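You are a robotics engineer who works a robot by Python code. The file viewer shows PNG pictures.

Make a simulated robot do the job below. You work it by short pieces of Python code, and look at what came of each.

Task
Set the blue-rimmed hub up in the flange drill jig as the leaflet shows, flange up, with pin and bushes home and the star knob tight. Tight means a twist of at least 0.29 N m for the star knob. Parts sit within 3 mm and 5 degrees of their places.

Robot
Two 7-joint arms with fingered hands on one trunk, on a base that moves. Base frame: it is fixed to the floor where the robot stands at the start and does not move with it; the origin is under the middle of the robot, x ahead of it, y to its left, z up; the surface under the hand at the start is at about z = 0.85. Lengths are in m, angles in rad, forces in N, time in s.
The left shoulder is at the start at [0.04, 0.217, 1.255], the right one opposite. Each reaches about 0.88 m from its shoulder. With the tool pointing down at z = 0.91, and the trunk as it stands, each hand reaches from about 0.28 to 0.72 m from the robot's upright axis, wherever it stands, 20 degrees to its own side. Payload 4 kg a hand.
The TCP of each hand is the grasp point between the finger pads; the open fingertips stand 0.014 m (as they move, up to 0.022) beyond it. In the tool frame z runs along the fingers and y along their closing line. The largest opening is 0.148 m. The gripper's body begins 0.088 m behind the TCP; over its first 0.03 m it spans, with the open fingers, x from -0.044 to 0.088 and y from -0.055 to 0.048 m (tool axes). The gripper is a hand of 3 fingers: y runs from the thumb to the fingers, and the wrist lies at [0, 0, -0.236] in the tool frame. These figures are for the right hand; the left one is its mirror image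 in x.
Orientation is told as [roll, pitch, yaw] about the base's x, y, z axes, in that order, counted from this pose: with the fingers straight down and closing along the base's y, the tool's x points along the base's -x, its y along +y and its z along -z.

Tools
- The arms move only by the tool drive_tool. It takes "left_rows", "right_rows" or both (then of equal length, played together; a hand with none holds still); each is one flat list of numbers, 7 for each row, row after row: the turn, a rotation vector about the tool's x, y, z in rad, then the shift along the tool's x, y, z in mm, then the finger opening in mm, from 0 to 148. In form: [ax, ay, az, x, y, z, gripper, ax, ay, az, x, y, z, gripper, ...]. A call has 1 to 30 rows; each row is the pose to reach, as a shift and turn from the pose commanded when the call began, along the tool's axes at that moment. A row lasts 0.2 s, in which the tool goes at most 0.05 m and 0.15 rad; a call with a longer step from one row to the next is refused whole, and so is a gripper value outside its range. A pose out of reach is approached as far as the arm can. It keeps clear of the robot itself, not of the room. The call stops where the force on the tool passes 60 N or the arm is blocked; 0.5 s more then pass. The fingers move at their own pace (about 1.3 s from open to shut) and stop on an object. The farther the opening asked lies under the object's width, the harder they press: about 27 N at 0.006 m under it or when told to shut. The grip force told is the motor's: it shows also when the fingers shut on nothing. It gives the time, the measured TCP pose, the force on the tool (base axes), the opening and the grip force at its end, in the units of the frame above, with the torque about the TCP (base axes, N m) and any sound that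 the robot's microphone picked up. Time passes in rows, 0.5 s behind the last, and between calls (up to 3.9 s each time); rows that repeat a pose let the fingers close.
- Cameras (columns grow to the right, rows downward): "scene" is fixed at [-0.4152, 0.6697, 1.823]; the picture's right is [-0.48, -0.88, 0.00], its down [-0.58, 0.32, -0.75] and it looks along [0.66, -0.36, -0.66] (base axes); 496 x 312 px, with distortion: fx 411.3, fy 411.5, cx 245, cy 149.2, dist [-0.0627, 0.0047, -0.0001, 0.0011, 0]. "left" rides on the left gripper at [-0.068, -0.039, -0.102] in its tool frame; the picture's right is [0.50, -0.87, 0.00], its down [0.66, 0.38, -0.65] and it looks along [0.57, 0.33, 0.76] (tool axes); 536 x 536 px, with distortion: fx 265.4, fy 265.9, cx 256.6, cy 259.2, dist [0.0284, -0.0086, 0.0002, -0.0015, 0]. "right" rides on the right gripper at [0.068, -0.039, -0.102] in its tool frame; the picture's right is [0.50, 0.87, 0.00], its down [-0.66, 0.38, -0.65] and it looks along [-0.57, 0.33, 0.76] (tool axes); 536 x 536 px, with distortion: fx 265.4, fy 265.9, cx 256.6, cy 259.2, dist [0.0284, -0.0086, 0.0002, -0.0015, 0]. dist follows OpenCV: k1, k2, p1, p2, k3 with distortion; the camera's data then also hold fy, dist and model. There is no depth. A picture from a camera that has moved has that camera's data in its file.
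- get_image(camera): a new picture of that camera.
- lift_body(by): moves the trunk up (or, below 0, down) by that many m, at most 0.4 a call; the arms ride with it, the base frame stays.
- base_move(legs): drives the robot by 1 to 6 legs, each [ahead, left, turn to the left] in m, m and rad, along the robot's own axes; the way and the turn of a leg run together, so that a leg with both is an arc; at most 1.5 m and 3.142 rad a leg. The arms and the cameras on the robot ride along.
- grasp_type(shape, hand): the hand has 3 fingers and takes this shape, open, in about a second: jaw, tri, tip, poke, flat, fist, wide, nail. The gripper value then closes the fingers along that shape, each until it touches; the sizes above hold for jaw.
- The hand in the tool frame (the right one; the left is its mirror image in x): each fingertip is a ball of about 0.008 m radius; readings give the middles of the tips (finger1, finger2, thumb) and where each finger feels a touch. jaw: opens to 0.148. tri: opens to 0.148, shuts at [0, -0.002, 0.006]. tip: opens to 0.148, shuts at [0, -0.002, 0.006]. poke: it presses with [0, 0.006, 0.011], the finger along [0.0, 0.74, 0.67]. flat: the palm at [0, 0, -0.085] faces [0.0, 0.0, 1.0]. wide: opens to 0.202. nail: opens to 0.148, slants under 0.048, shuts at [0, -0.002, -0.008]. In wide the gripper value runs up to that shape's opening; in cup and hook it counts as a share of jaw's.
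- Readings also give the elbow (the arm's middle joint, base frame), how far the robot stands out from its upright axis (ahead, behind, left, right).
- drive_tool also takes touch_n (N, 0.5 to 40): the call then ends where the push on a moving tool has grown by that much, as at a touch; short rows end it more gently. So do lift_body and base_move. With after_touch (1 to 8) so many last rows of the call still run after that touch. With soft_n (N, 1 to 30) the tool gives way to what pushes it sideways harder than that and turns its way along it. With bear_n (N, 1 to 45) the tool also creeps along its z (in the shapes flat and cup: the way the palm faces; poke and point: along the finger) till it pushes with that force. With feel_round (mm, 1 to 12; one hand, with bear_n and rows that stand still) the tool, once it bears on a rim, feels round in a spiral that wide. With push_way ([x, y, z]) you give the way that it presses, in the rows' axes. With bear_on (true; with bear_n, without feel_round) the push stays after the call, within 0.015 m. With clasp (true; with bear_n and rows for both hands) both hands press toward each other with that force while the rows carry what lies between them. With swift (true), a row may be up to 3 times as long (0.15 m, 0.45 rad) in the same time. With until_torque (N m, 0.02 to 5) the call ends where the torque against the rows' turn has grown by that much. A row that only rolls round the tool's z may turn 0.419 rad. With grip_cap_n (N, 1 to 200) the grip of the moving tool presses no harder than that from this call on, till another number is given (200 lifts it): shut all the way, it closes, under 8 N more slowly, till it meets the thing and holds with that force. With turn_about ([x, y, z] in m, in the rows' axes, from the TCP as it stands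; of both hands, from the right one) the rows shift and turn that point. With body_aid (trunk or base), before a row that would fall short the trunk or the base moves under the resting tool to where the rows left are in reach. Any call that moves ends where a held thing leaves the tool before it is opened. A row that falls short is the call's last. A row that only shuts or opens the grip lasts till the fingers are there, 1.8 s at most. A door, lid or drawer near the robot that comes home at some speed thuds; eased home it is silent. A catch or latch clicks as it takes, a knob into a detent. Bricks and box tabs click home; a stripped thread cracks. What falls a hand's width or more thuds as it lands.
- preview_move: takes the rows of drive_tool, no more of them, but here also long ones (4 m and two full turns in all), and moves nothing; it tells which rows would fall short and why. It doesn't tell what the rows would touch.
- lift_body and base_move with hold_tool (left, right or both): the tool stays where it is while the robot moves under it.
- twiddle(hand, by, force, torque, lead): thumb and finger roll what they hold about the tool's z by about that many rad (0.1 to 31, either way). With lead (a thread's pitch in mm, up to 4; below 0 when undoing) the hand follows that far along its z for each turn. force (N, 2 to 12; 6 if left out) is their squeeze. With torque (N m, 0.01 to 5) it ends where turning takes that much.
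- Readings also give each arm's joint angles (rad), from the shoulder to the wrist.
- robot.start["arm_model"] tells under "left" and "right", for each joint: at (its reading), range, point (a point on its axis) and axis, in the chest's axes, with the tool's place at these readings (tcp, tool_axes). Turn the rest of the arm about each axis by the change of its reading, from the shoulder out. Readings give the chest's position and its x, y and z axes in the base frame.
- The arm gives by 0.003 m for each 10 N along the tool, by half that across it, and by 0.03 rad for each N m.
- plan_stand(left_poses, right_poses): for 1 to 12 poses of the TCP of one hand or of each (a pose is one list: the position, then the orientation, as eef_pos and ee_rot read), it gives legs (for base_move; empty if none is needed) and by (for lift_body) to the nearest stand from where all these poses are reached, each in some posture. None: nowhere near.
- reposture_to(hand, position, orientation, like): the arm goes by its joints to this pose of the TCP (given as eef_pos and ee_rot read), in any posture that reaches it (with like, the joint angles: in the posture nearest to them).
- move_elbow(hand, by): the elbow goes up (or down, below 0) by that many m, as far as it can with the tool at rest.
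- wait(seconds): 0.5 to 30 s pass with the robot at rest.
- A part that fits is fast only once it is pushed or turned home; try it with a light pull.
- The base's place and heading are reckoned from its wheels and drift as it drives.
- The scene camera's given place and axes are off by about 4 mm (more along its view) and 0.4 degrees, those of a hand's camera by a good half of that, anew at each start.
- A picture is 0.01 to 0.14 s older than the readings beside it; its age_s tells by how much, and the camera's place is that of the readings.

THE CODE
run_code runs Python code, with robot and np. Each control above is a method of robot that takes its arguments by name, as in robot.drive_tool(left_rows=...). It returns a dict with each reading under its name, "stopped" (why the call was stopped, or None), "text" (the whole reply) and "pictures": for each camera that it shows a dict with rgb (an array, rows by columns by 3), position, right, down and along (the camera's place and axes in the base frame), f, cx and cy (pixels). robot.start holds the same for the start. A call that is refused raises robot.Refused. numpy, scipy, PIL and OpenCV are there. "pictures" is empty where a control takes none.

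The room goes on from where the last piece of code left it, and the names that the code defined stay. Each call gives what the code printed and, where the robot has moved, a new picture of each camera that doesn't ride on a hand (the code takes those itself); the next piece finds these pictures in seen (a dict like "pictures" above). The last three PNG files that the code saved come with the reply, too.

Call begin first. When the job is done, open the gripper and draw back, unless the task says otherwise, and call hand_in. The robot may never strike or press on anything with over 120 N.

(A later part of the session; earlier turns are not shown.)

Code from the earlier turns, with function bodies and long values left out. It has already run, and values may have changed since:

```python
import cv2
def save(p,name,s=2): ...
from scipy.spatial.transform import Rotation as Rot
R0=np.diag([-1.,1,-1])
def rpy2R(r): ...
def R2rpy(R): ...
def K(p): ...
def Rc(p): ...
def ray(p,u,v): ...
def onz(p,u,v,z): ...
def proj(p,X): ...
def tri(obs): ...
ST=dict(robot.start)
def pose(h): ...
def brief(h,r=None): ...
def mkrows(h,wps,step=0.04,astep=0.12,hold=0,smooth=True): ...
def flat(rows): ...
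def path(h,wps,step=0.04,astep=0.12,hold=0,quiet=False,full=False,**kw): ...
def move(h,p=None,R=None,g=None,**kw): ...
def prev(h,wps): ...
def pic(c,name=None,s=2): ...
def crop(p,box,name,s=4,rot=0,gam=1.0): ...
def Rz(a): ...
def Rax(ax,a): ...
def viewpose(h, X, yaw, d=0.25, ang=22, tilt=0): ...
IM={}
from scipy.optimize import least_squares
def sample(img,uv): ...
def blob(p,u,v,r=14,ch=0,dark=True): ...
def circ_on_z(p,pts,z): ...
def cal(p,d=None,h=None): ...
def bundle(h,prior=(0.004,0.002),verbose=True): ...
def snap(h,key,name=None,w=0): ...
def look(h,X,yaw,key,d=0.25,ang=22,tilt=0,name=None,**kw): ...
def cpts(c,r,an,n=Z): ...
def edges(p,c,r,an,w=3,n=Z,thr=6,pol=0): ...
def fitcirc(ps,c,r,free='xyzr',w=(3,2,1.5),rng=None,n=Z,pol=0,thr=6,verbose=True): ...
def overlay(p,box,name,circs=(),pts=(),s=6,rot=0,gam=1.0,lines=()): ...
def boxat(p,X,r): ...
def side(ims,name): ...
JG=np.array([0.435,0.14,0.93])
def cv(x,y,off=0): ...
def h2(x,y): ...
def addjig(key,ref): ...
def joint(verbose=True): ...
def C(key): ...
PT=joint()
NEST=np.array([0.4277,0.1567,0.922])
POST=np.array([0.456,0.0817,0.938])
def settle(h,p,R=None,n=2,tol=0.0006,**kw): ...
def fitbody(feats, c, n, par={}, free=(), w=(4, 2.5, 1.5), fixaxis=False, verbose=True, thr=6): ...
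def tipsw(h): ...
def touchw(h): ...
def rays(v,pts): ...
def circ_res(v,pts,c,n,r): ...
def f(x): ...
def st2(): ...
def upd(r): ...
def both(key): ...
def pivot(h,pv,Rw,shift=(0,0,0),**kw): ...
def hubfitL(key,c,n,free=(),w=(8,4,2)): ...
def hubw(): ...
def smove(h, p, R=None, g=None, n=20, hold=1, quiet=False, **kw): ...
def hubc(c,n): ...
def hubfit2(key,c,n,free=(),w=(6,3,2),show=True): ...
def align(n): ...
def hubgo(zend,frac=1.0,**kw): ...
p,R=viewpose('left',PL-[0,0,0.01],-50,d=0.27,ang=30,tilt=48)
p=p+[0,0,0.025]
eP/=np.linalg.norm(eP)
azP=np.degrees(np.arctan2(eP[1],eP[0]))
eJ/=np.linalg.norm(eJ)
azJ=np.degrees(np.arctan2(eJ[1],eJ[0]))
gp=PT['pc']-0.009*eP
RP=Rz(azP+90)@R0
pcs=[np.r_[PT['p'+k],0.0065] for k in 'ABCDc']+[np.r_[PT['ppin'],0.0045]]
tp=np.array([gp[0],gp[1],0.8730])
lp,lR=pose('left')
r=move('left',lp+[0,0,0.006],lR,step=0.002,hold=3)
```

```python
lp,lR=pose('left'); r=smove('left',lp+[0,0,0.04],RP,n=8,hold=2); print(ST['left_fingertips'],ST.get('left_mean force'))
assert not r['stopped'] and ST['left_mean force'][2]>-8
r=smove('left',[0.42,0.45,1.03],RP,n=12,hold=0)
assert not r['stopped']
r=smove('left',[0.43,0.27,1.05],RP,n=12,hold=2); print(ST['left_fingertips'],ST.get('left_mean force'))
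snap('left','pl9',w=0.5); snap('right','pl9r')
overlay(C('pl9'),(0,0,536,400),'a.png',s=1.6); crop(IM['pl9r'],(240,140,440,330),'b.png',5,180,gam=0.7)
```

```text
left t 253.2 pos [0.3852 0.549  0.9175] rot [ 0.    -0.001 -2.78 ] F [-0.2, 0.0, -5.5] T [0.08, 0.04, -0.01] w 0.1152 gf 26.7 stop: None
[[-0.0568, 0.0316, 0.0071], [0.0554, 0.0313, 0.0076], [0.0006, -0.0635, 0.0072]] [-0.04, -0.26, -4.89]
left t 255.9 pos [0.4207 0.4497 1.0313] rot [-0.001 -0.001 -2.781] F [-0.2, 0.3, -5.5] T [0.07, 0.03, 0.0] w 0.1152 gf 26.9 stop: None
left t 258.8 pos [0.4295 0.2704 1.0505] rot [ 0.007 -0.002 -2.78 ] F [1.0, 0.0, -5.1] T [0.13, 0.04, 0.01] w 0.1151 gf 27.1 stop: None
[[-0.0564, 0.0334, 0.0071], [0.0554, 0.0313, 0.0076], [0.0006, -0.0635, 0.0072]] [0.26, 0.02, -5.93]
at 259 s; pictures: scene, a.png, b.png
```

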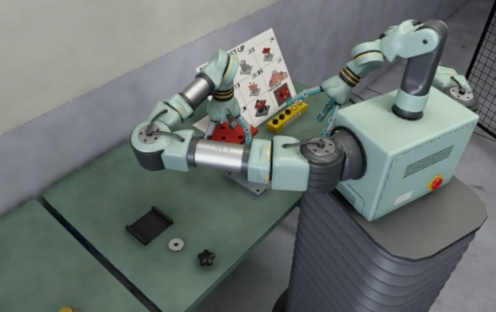

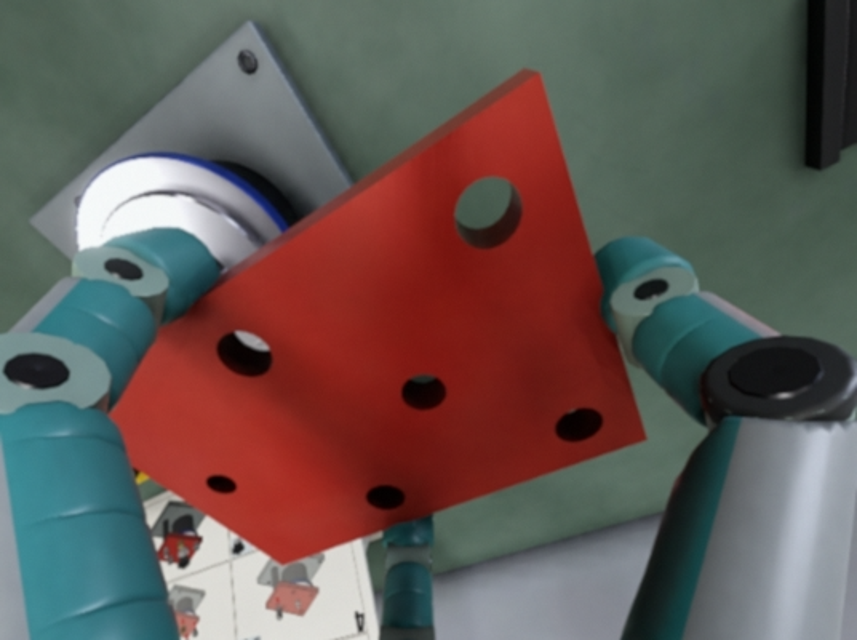

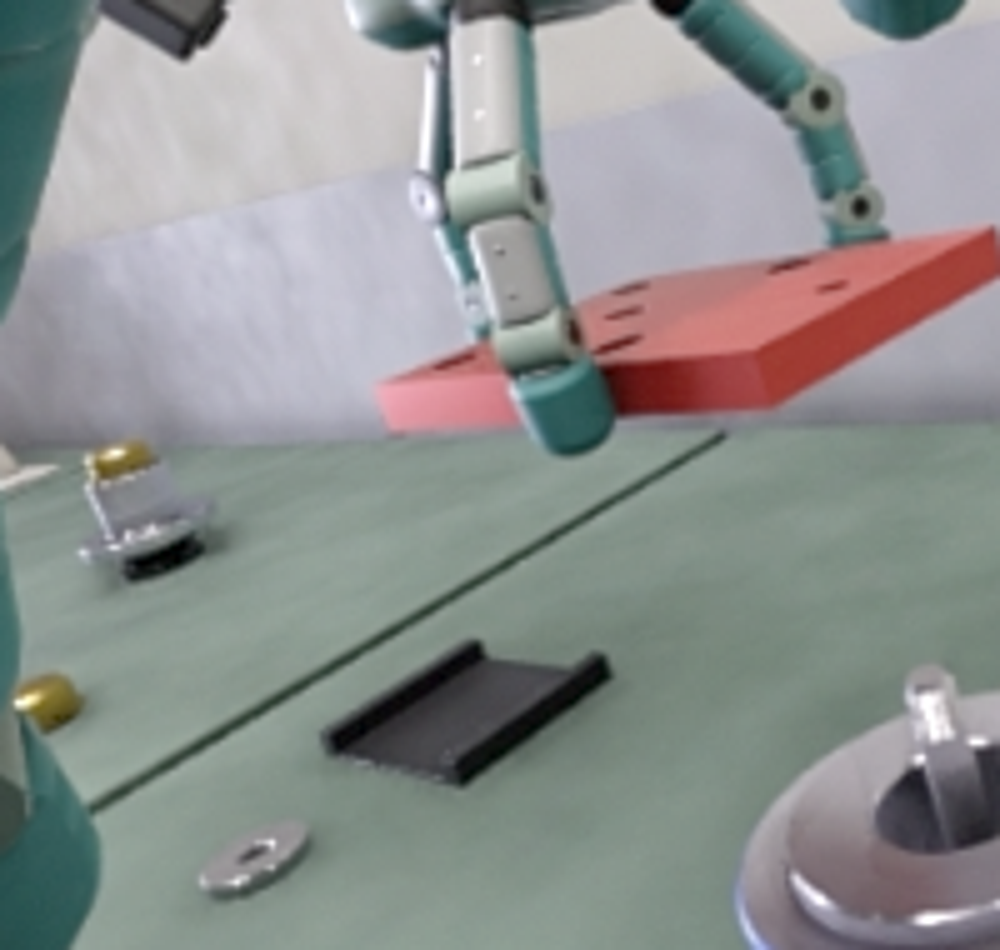

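```python
q=0.03536
# plate frame: x toward the pin hole, y toward the back, z up, origin at the top of the stud hole
PM=dict(c=(0,0,0.006),pin=(0.080,0,0.0045),A=(-q,q,0.0065),B=(-q,-q,0.0065),C=(q,q,0.0065),D=(q,-q,0.0065))
def platefit(views,o,Rm,use=None,w=(6,3,1.5),verbose=True,planar=False,fixz=False):
    o=np.array(o,float); an=np.linspace(0,2*np.pi,36,endpoint=False); use=use or list(PM); dr=0.
    def hp(o,Rm,k,a,dr): x,y,r=PM[k]; return o+np.c_[x+(r+dr)*np.cos(a),y+(r+dr)*np.sin(a),0*a]@Rm.T
    for wi in w:
        E=[]
        for v in views:
            img=cv2.GaussianBlur(v['rgb'][:,:,0].astype(float)-v['rgb'][:,:,1]*0.8,(0,0),0.6)
            for k in use:
                uv=proj(v,hp(o,Rm,k,an,dr)); t=proj(v,hp(o,Rm,k,an+.01,dr))-uv; t/=np.linalg.norm(t,axis=1)[:,None]
                nn=np.c_[t[:,1],-t[:,0]]; nn*=np.sign(((uv-uv.mean(0))*nn).sum(1))[:,None]
                ss=np.arange(-wi-.5,wi+.51,0.25); out=[]
                for a,q_,m in zip(an,uv,nn):
                    s=sample(img,q_+np.outer(ss,m)); g=s[4:]-s[:-4]; i=g.argmax()
                    if g[i]>5 and 0<i<len(g)-1:
                        lo=max(0,i-6);hi=min(len(g),i+7); ww=np.clip(g[lo:hi]-0.6*g[i],0,None)
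                        out.append((a,*(q_+m*(ss[2:-2][lo:hi]@ww/ww.sum())),*m))
                if out: E.append((v,k,np.array(out)))
        def f(x):
            R2=Rot.from_rotvec(x[3:6]).as_matrix()@Rm
            return np.concatenate([((proj(v,hp(o+x[:3],R2,k,e[:,0],x[6]))-e[:,1:3])*e[:,3:5]).sum(1) for v,k,e in E]+[x[3:5]*(1e5 if planar else 0),[x[2]*(1e6 if fixz else 0)]])
        s=least_squares(f,np.r_[np.zeros(6),dr],x_scale=1e-3,loss='cauchy',f_scale=0.5); o=o+s.x[:3]; Rm=Rot.from_rotvec(s.x[3:6]).as_matrix()@Rm; dr=s.x[6]
    if verbose: print('plate',o,'n',Rm[:,2],'az',np.degrees(np.arctan2(Rm[1,0],Rm[0,0])).round(2),'dr',round(dr,4),'res',np.median(abs(s.fun)).round(2),[len(e[2]) for e in E])
    return o,Rm
def platec(o,Rm): return [np.r_[o+Rm@[x,y,0],r,Rm[:,2]] for x,y,r in PM.values()]
Rm0=Rz(azP+180)
o7,R7=platefit([C('pl7')],PT['pc'],Rm0)
oT=IM['pl7']['tR'].T@(o7-IM['pl7']['tp']); RT=IM['pl7']['tR'].T@R7
def platew():
    p,R=pose('left'); return p+R@oT,R@RT
def refit(key,**kw):
    global oT,RT
    o,Rm=platew(); o,Rm=platefit([C(key)],o,Rm,**kw); p,R=pose('left'); oT=R.T@(o-p); RT=R.T@Rm; print('in tool',oT); return o,Rm
o,Rm=refit('pl9',w=(9,5,3,1.5))
overlay(C('pl9'),(0,0,536,400),'a.png',platec(o,Rm),s=2)
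RJ=Rz(azJ+180)
def platego(ztop,dxy=(0,0),**kw):
    o,Rm=platew(); p,R=pose('left'); A=RJ@Rm.T
    return smove('left',np.array([NEST[0]+dxy[0],NEST[1]+dxy[1],ztop])+A@(p-o),A@R,**kw)
move('right',pose('right')[0]+[0.03,-0.09,0.0],step=0.02,quiet=True)
platego(1.01,n=12,hold=2)
snap('left','pl10',w=0.7); o,Rm=refit('pl10'); print(o-NEST)
snap('right','pl10r','b.png')
```

```text
plate [0.3827 0.5576 0.8774] n [-0.0019  0.0047  1.    ] az -69.29 dr 0.0004 res 0.18 [36, 34, 36, 36, 36, 36]
plate [0.4268 0.277  1.0526] n [0.0024 0.0183 0.9998] az -69.39 dr 0.0004 res 0.17 [36, 36, 36, 32, 36, 36]
in tool [-0.0003 -0.007  -0.0022]
left t 265.9 pos [0.429  0.1503 1.0071] rot [-0.014  0.006 -2.78 ] F [-0.5, -0.3, -5.1] T [0.07, 0.02, 0.03] w 0.1158 gf 27.1 stop: None
plate [0.428  0.1565 1.0113] n [-0.0022 -0.005   1.    ] az -69.32 dr 0.0004 res 0.13 [36, 36, 36, 30, 36, 36]
in tool [ 0.0015 -0.006  -0.0041]
[ 0.0003 -0.0002  0.0893]
at 267 s; pictures: scene, a.png, b.png
```

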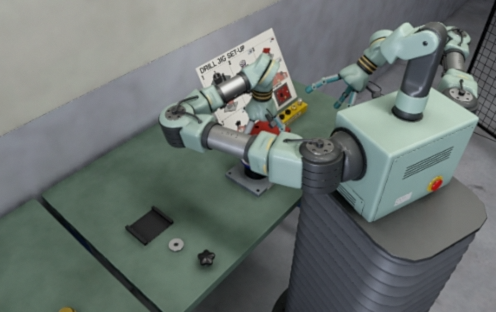

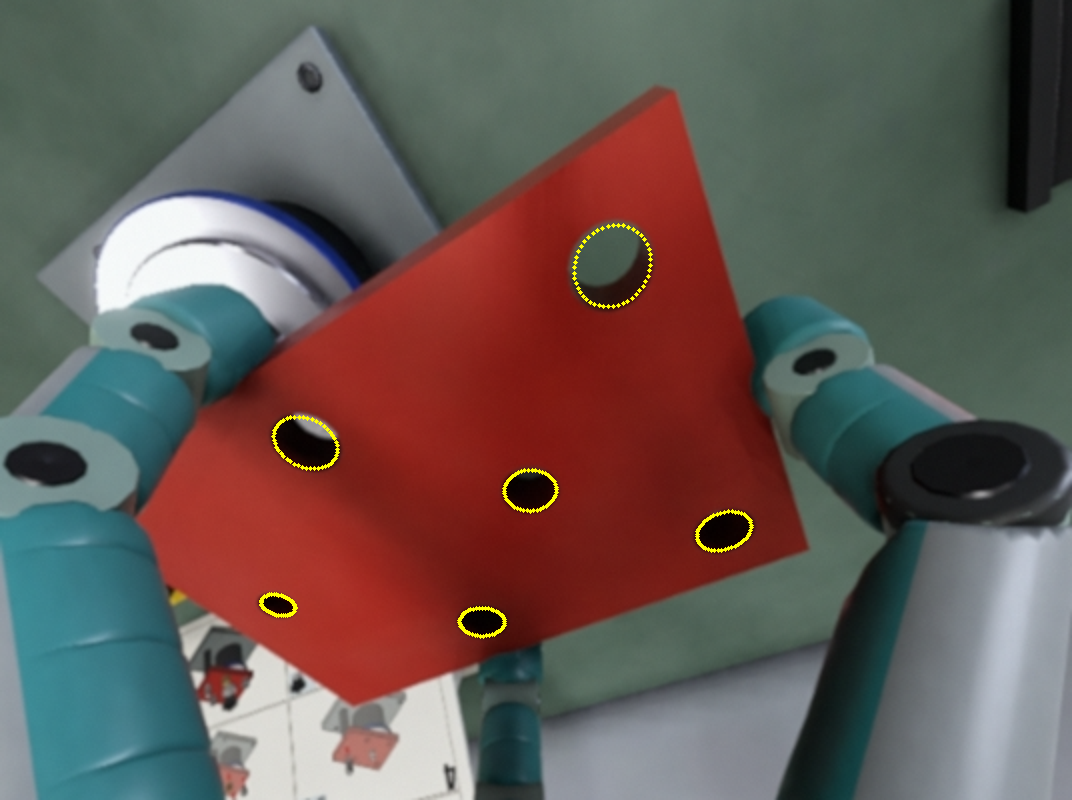

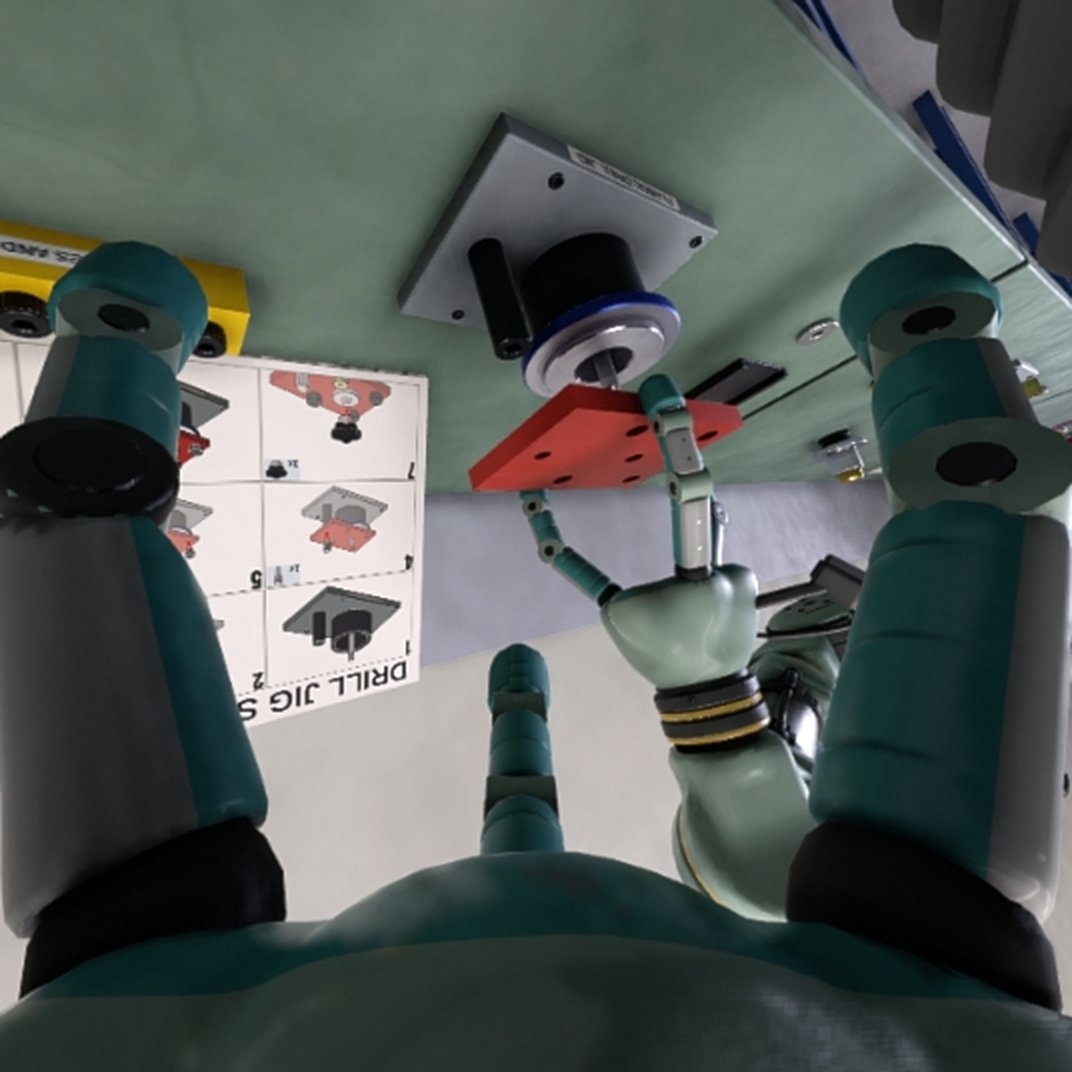

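```python
platego(0.994,n=5,hold=1)
snap('left','pl11',w=0.7); o,Rm=refit('pl11'); print(o-NEST)
lp,lR=pose('left')
r=move('left',lp+[NEST[0]-o[0],NEST[1]-o[1],0]*np.array([.5,.5,0]),hold=1,quiet=True)
lp,lR=pose('left')
r=move('left',lp+[0,0,-0.028],step=0.002,touch_n=3,hold=1); print(ST.get('left_mean force'))
snap('left','pl12',w=0.5); snap('right','pl12r'); o,Rm=refit('pl12'); print(o-NEST)
overlay(C('pl12'),(0,0,536,400),'a.png',platec(o,Rm),[[*NEST[:2],0.970]],s=2); crop(IM['pl12r'],(200,100,400,280),'b.png',5,180,gam=0.7)
```

```text
left t 268.4 pos [0.4301 0.1507 0.9888] rot [-0.005  0.003 -2.778] F [0.8, 0.7, -6.1] T [0.08, 0.03, 0.0] w 0.1155 gf 26.7 stop: None
plate [0.4268 0.1566 0.9939] n [-0.0027  0.0037  1.    ] az -69.3 dr 0.0004 res 0.16 [36, 36, 36, 34, 36, 36]
in tool [-0.001  -0.0068 -0.0048]
[-0.0009 -0.0001  0.0719]
left t 271.4 pos [0.4296 0.1513 0.9855] rot [-0.008  0.005 -2.778] F [-0.1, 1.2, -6.9] T [0.15, 0.08, 0.01] w 0.1156 gf 27.3 stop: stopped in row 4 (left hand): the force on the tool changed by as much as was asked; the commanded pose now lies on the row's line, as far along as the tool got
None
plate [0.4279 0.1572 0.9905] n [-0.0023  0.0016  1.    ] az -69.13 dr 0.0004 res 0.16 [36, 36, 36, 34, 36, 36]
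in tool [ 0.0006 -0.0063 -0.0048]
[0.0002 0.0005 0.0685]
at 272 s; pictures: scene, a.png, b.png
```

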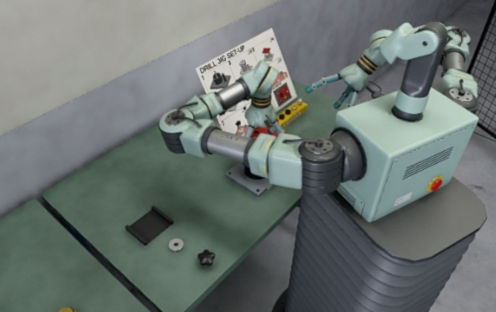

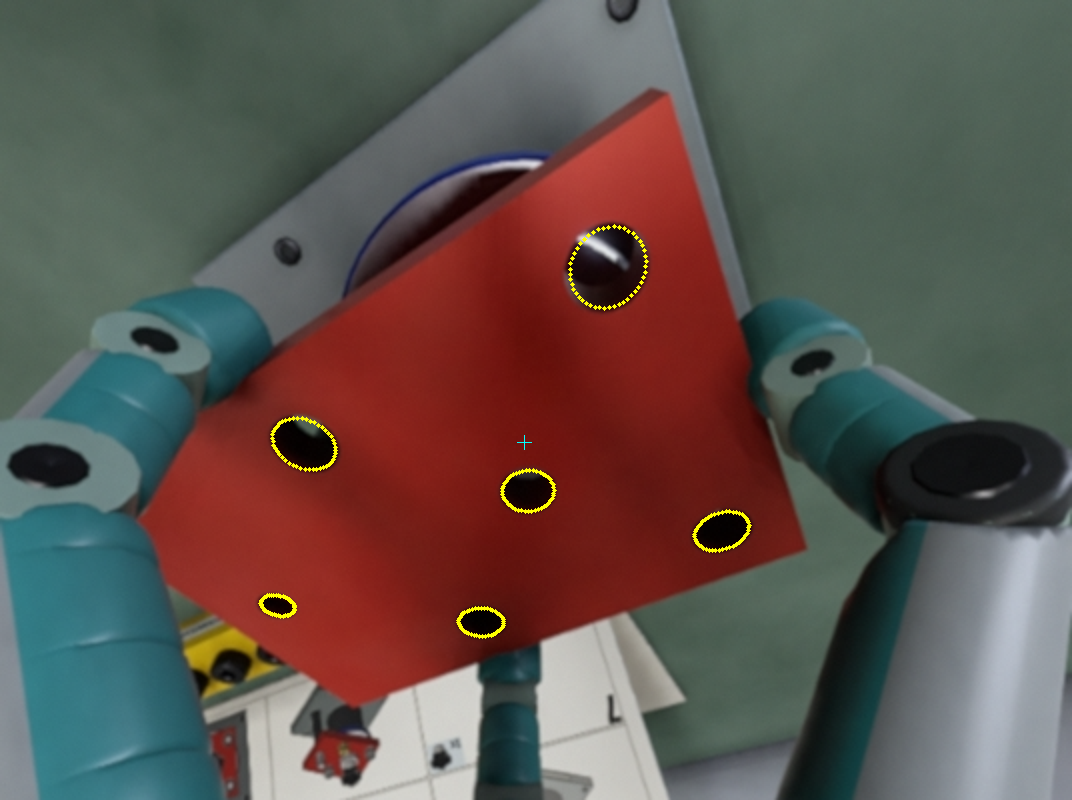

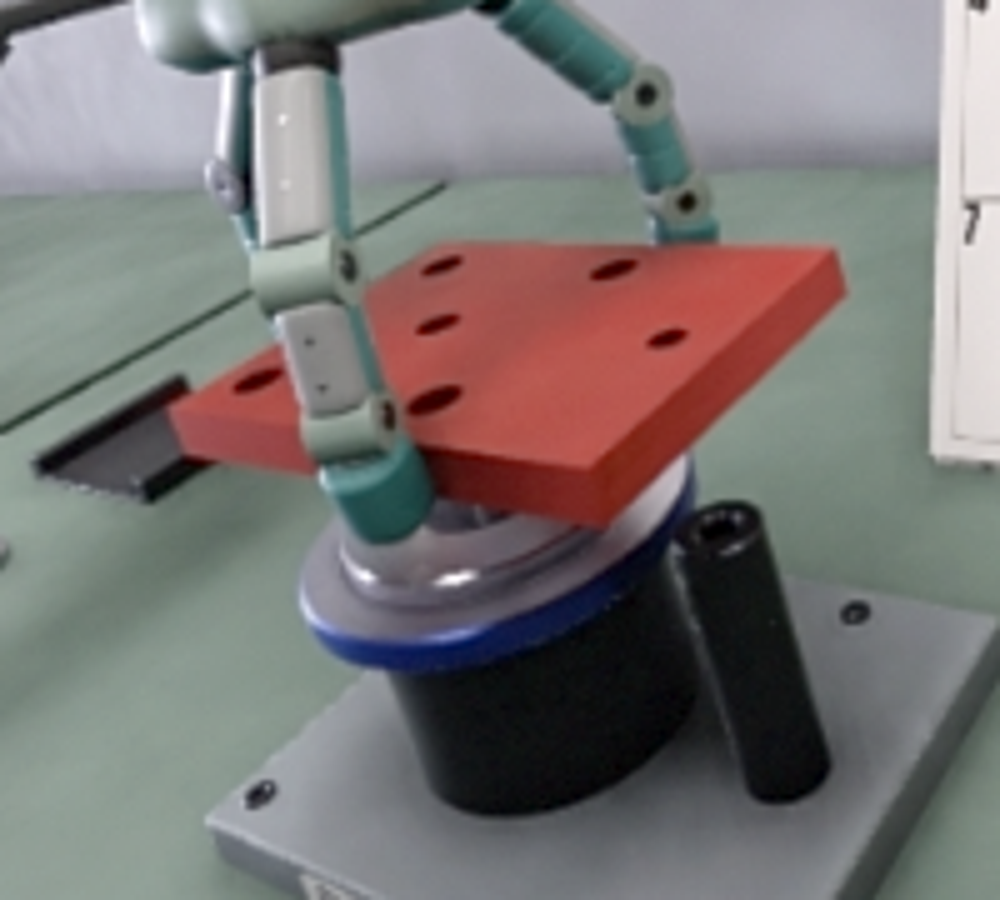

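```python
print(ST.get('left_mean force'))
lp,lR=pose('left')
r=move('left',lp+[0,0,-0.024],step=0.002,touch_n=5,hold=1); print(ST.get('left_mean force'))
snap('left','pl12',w=0.5); print(ST.get('left_mean force')); snap('right','pl12r'); o,Rm=refit('pl12'); print(o-NEST)
overlay(C('pl12'),(0,0,536,400),'a.png',platec(o,Rm),[[*NEST[:2],0.970]],s=2); crop(IM['pl12r'],(200,100,400,280),'b.png',5,180,gam=0.7)
```

```text
[-0.43, 1.18, -6.14]
left t 274.3 pos [0.4294 0.1519 0.9736] rot [-0.007  0.004 -2.779] F [-1.3, 1.4, -6.2] T [0.11, 0.01, 0.03] w 0.1157 gf 27.1 stop: stopped in row 9 (left hand): the force on the tool changed by as much as was asked; the commanded pose now lies on the row's line, as far along as the tool got
None
[-0.95, 1.56, -5.9]
plate [0.4278 0.1571 0.9772] n [-0.0001  0.0026  1.    ] az -69.06 dr 0.0004 res 0.12 [36, 36, 36, 27, 36, 36]
in tool [ 0.0002 -0.0056 -0.0035]
[0.0001 0.0004 0.0552]
at 275 s; pictures: scene, a.png, b.png
```

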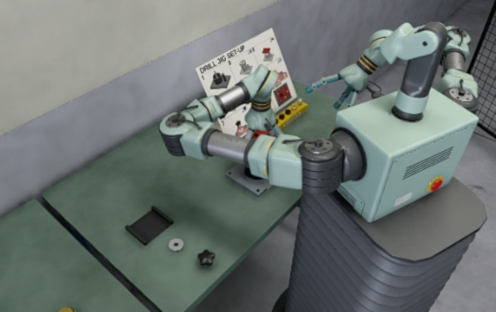

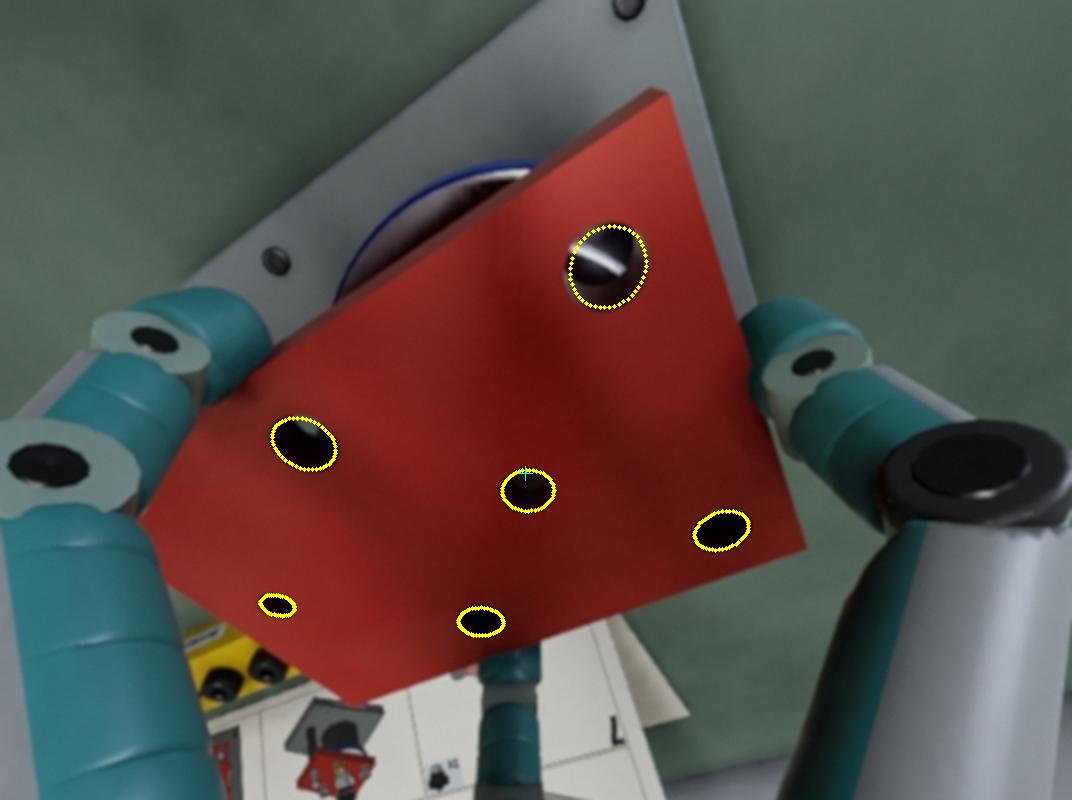

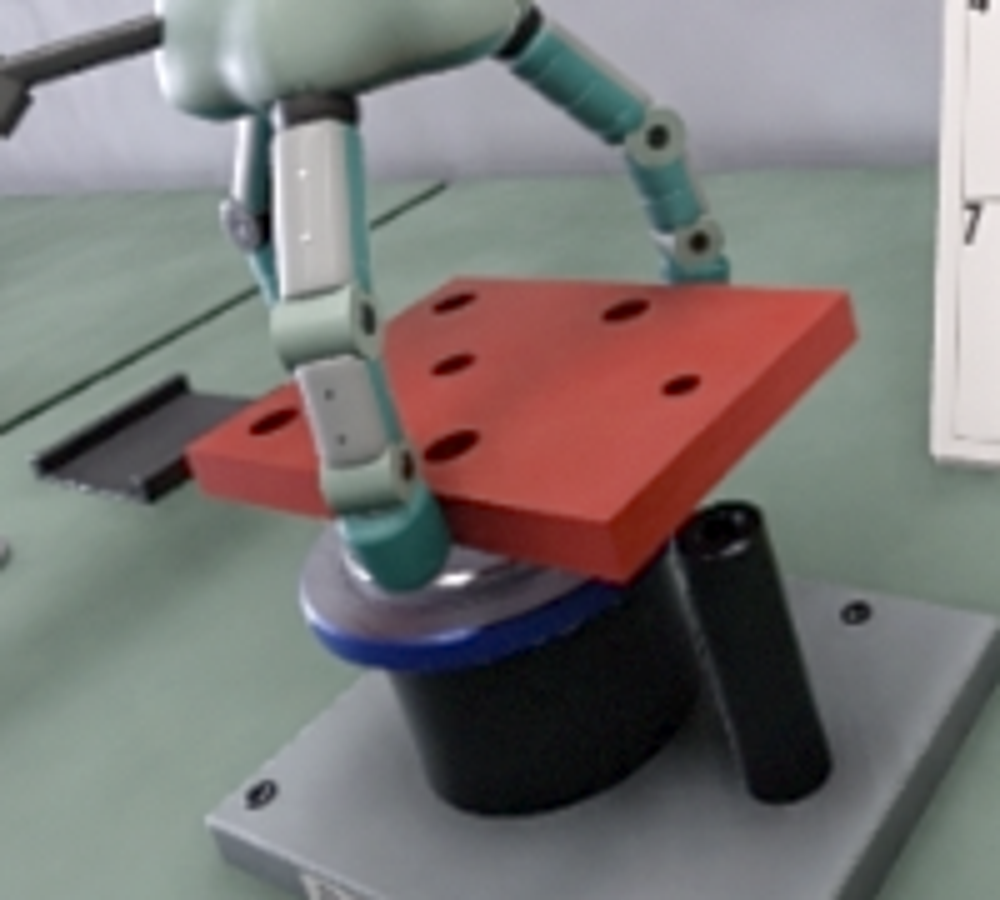

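```python
lp,lR=pose('left')
move('left',lp+[-0.0003,0.0006,0],hold=2); print(ST.get('left_mean force'))
lp,lR=pose('left')
r=move('left',lp+[0,0,-0.016],step=0.001,touch_n=6,hold=2); print(ST.get('left_mean force'))
snap('left','pl12',w=0.5); print(ST.get('left_mean force')); snap('right','pl12r'); o,Rm=refit('pl12'); print(o-NEST)
overlay(C('pl12'),(0,0,536,400),'a.png',platec(o,Rm),[[*NEST[:2],0.970]],s=2); crop(IM['pl12r'],(200,100,400,280),'b.png',5,180,gam=0.7)
```

```text
left t 276.1 pos [0.4298 0.1522 0.9736] rot [-0.004  0.003 -2.78 ] F [-1.5, 0.0, -4.1] T [0.09, 0.09, 0.01] w 0.1157 gf 26.6 stop: None
[-1.38, 0.72, -5.28]
left t 280.2 pos [0.4291 0.1515 0.9583] rot [-0.004  0.003 -2.78 ] F [0.1, 1.4, -4.7] T [0.09, 0.06, 0.02] w 0.1156 gf 26.8 stop: None
[-0.8, 1.79, -4.71]
[-0.81, 1.5, -5.42]
plate [0.4278 0.1577 0.962 ] n [-0.0019  0.0036  1.    ] az -69.07 dr 0.0005 res 0.22 [20, 36, 36, 34, 36, 36]
in tool [ 0.001  -0.0062 -0.0036]
[0.0001 0.001  0.04  ]
at 281 s; pictures: scene, a.png, b.png
```

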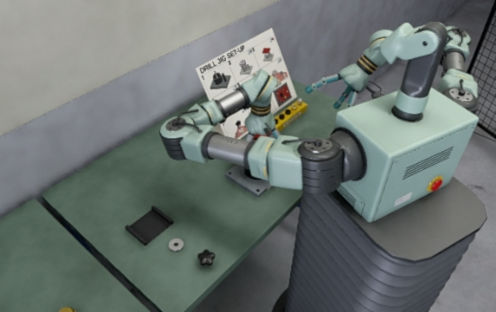

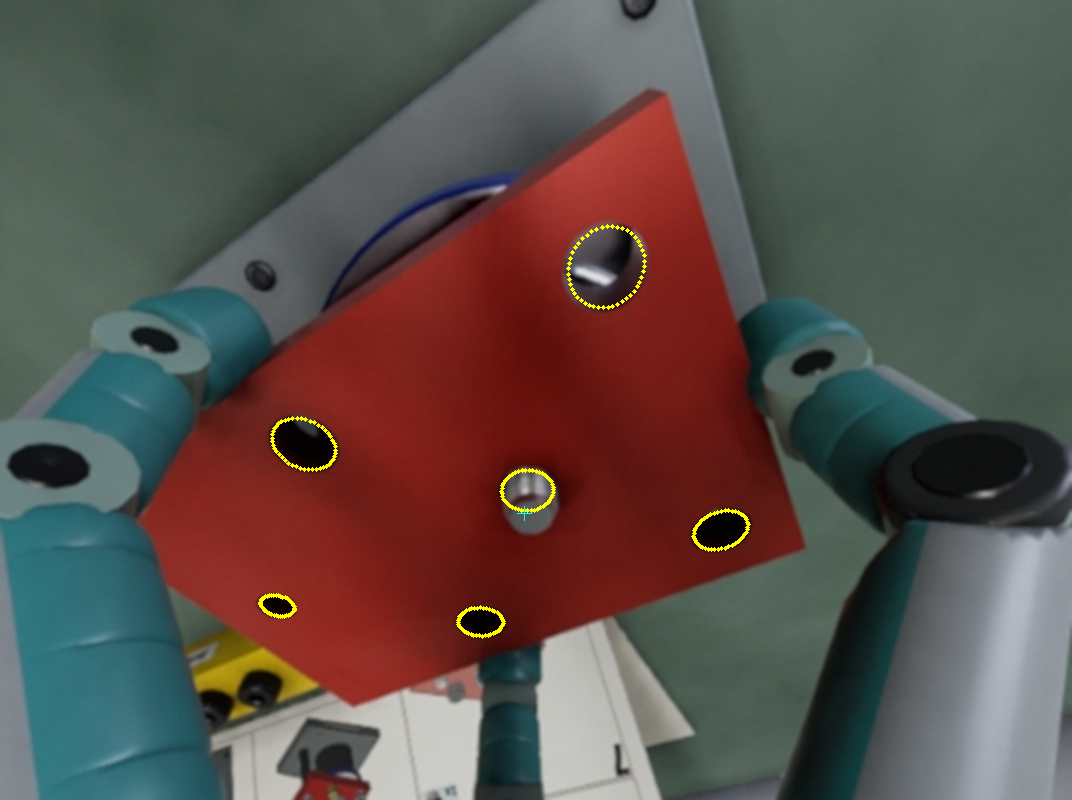

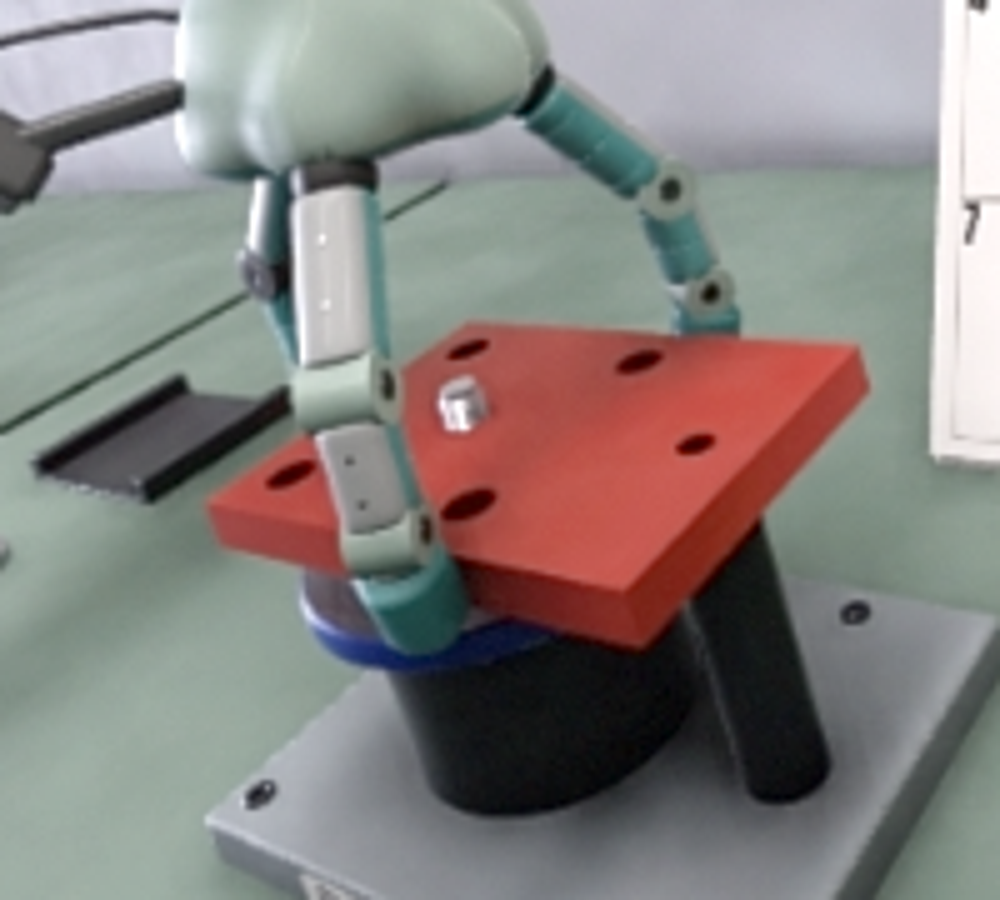

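```python
lp,lR=pose('left')
r=move('left',lp+[-0.0002,0.0005,-0.015],step=0.001,touch_n=8,hold=2); print(ST.get('left_mean force'))
snap('left','pl13',w=0.5); print(ST.get('left_mean force')); snap('right','pl13r'); o,Rm=refit('pl13',use=['A','B','C','D','pin']); print(o-NEST)
def screw(v,n,zz=0.8658):
    u,w_=proj(v,PT[n])[0]; rr=np.abs(proj(v,cpts(PT[n],0.0075,np.linspace(0,6.28,12)))-[u,w_]).max()
    a=blob(v,u,w_,rr,ch=None); a=blob(v,a[0],a[1],rr,ch=None); return onz(v,a[0],a[1],zz),a[:2]
v=C('pl13'); a,b=screw(v,'FL')[0],screw(v,'FR')[0]; print(a-PT['FL'],b-PT['FR'],np.degrees(np.arctan2(*(b-a)[1::-1])),np.degrees(np.arctan2(*(PT['FR']-PT['FL'])[1::-1])),np.degrees(np.arctan2(*(PT['BR']-PT['BL'])[1::-1])))
overlay(C('pl13'),(0,0,536,400),'a.png',platec(o,Rm),[[*NEST[:2],0.970]],s=2); crop(IM['pl13r'],(200,100,400,280),'b.png',5,180,gam=0.7)
```

```text
left t 284.1 pos [0.4302 0.1524 0.9505] rot [-0.004  0.003 -2.78 ] F [-0.9, -1.2, -3.4] T [0.08, 0.06, -0.02] w 0.1156 gf 26.9 stop: stopped in row 14 (left hand): the force on the tool changed by as much as was asked; the commanded pose now lies on the row's line, as far along as the tool got
None
[-1.64, -1.06, -4.0]
plate [0.4275 0.1571 0.9533] n [0.0007 0.008  1.    ] az -69.14 dr 0.0004 res 0.12 [36, 27, 36, 36, 36]
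in tool [-0.0008 -0.0054 -0.0028]
[-0.0002  0.0004  0.0313]
[-0.0045  0.0005  0.0001] [-0.001   0.0004 -0.0003] -67.86010355698274 -69.19624791483493 -69.2626923160501
at 285 s; pictures: scene, a.png, b.png
```

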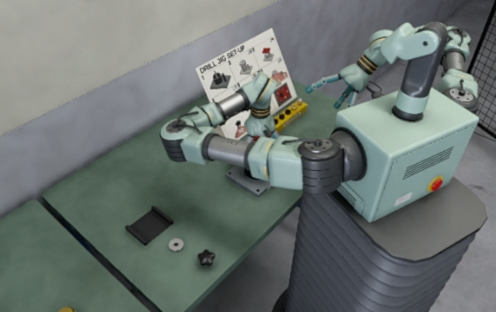

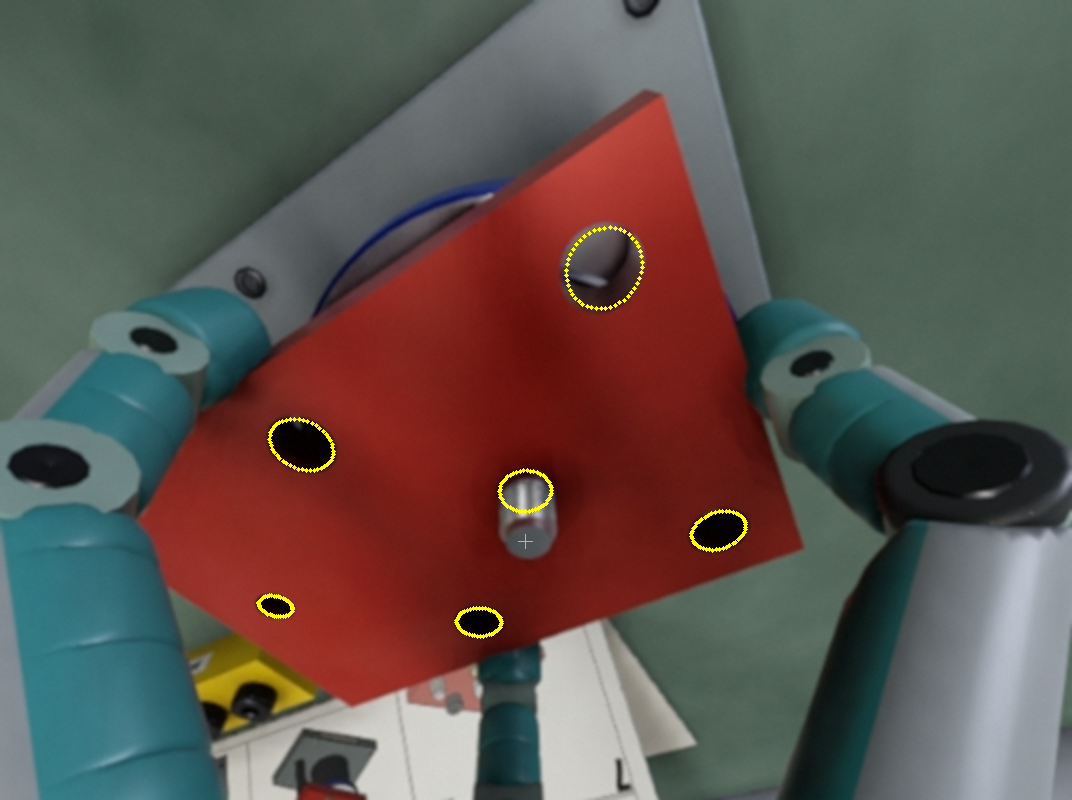

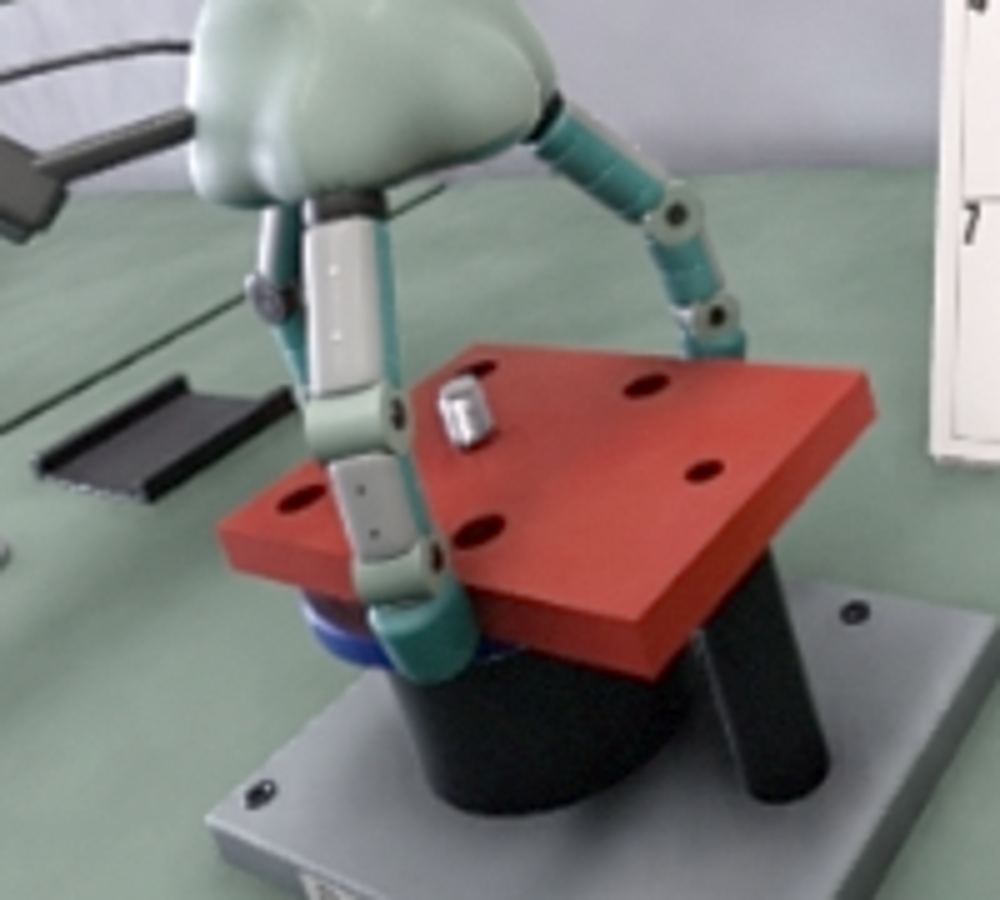

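```python
lp,lR=pose('left')
r=move('left',lp+[0,0,-0.002],step=0.001,hold=3); print(ST.get('left_mean force'))
snap('left','pl14',w=0.5); o,Rm=refit('pl14',use=['A','B','C','D','pin']); print(o-NEST,ST.get('left_mean force'))
move('left',g=122,hold=2,quiet=True); move('left',g=140,hold=1)
lp,lR=pose('left'); move('left',lp+[0,0,0.09],step=0.015,hold=1)
snap('left','pl15',w=0.7); o,Rm=platefit([C('pl15')],o,Rm,use=['A','B','C','D','pin'])
v=C('pl15'); 
for n_ in ['FL','FR']: print(n_,screw(v,n_)[0]-PT[n_])
overlay(C('pl15'),(0,0,536,400),'a.png',platec(o,Rm),[[*NEST[:2],0.970]],s=2)
```

```text
left t 286.2 pos [0.4301 0.1523 0.9503] rot [-0.002  0.003 -2.78 ] F [-1.0, 1.7, 0.2] T [0.03, 0.06, 0.0] w 0.1156 gf 26.5 stop: None
[0.11, 1.58, -0.32]
plate [0.4275 0.1571 0.9533] n [0.0006 0.0078 1.    ] az -69.14 dr 0.0004 res 0.14 [36, 26, 36, 36, 36]
in tool [-0.0007 -0.0055 -0.003 ]
[-0.0002  0.0004  0.0313] [0.38, 1.79, -0.19]
left t 290.0 pos [0.4297 0.1509 0.9505] rot [-0.002  0.004 -2.78 ] F [-0.1, 0.3, -1.0] T [0.02, -0.01, -0.02] w 0.1401 gf 0.1 stop: None
left t 291.7 pos [0.4306 0.1508 1.036 ] rot [-0.002  0.006 -2.78 ] F [-0.2, -1.2, 0.2] T [-0.01, 0.02, -0.01] w 0.1401 gf 0.1 stop: None
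plate [0.428  0.1573 0.9529] n [0.0082 0.0065 0.9999] az -68.97 dr 0.0003 res 0.16 [36, 36, 36, 36, 36]
FL [-0.0033  0.0016  0.0001]
FR [ 0.      0.0009 -0.0003]
at 292 s; pictures: scene, a.png
```

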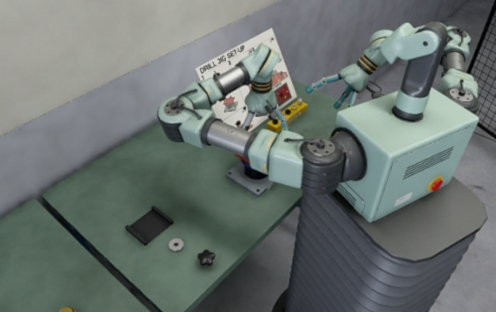

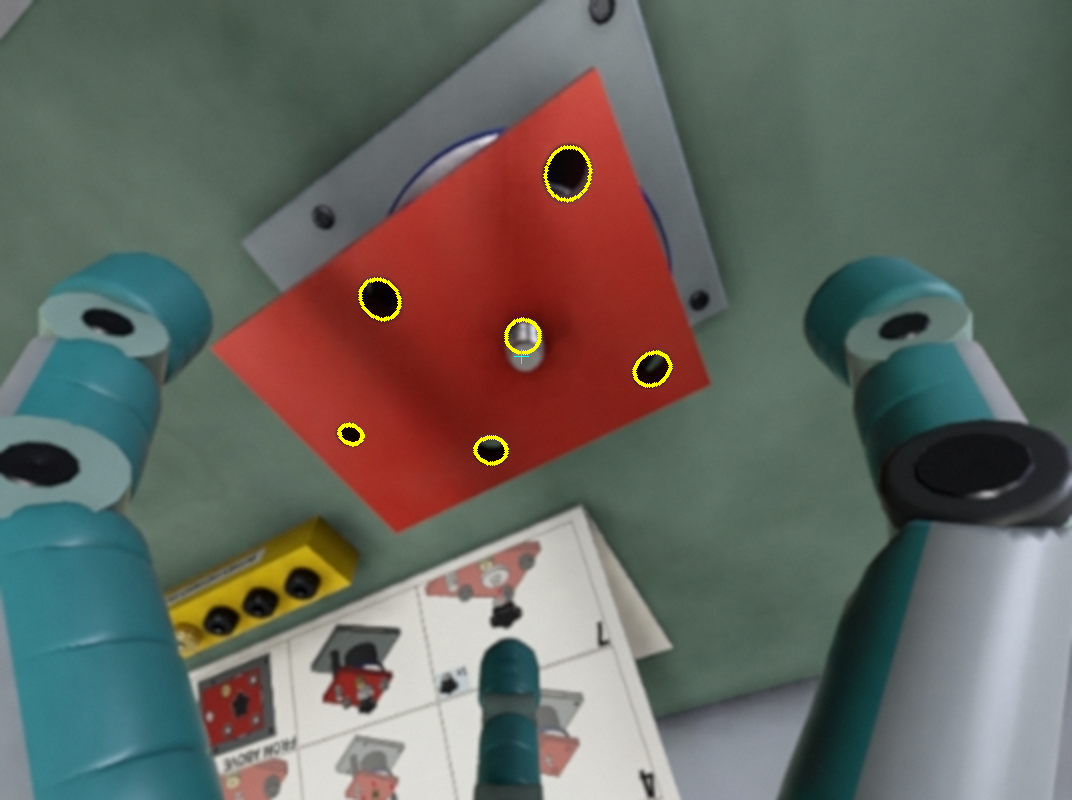

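```python
PO,PR=o.copy(),Rm.copy()
move('left',[0.44,0.42,1.06],Rz(150)@R0,148,step=0.03,astep=0.1,quiet=True)
ph=PO+PR@[0.08,0,0]
move('right',[0.46,-0.02,1.08],Rz(40)@R0,step=0.03,astep=0.1,quiet=True)
look('right',JG+[0,0,0.02],80,'q1',d=0.24,ang=20)
look('right',ph,80,'q2',d=0.165,ang=10,tilt=-10)
print(IM['q2']['position']-ph)
for k in ['q1','q2']:
    o,Rm=platefit([C(k)],PO,PR,use=['A','B','C','D','pin']); print(o+Rm@[0.08,0,0]-POST)
overlay(C('q1'),(0,0,536,400),'a.png',platec(o,Rm),s=2)
overlay(C('q2'),boxat(C('q2'),ph,22),'b.png',[np.r_[POST,0.004]],s=20,gam=0.4)
```

```text
[ 0.0022 -0.0022  0.1655]
plate [0.4279 0.1562 0.9525] n [-0.0025  0.0046  1.    ] az -68.91 dr 0.0004 res 0.19 [36, 36, 36, 36, 36]
[ 0.0007 -0.0002  0.0149]
plate [0.4279 0.1566 0.9524] n [-0.0033  0.0049  1.    ] az -68.87 dr 0.0005 res 0.2 [36, 36, 36, 36, 35]
[0.0007 0.0003 0.0149]
at 302 s; pictures: scene, a.png, b.png
```

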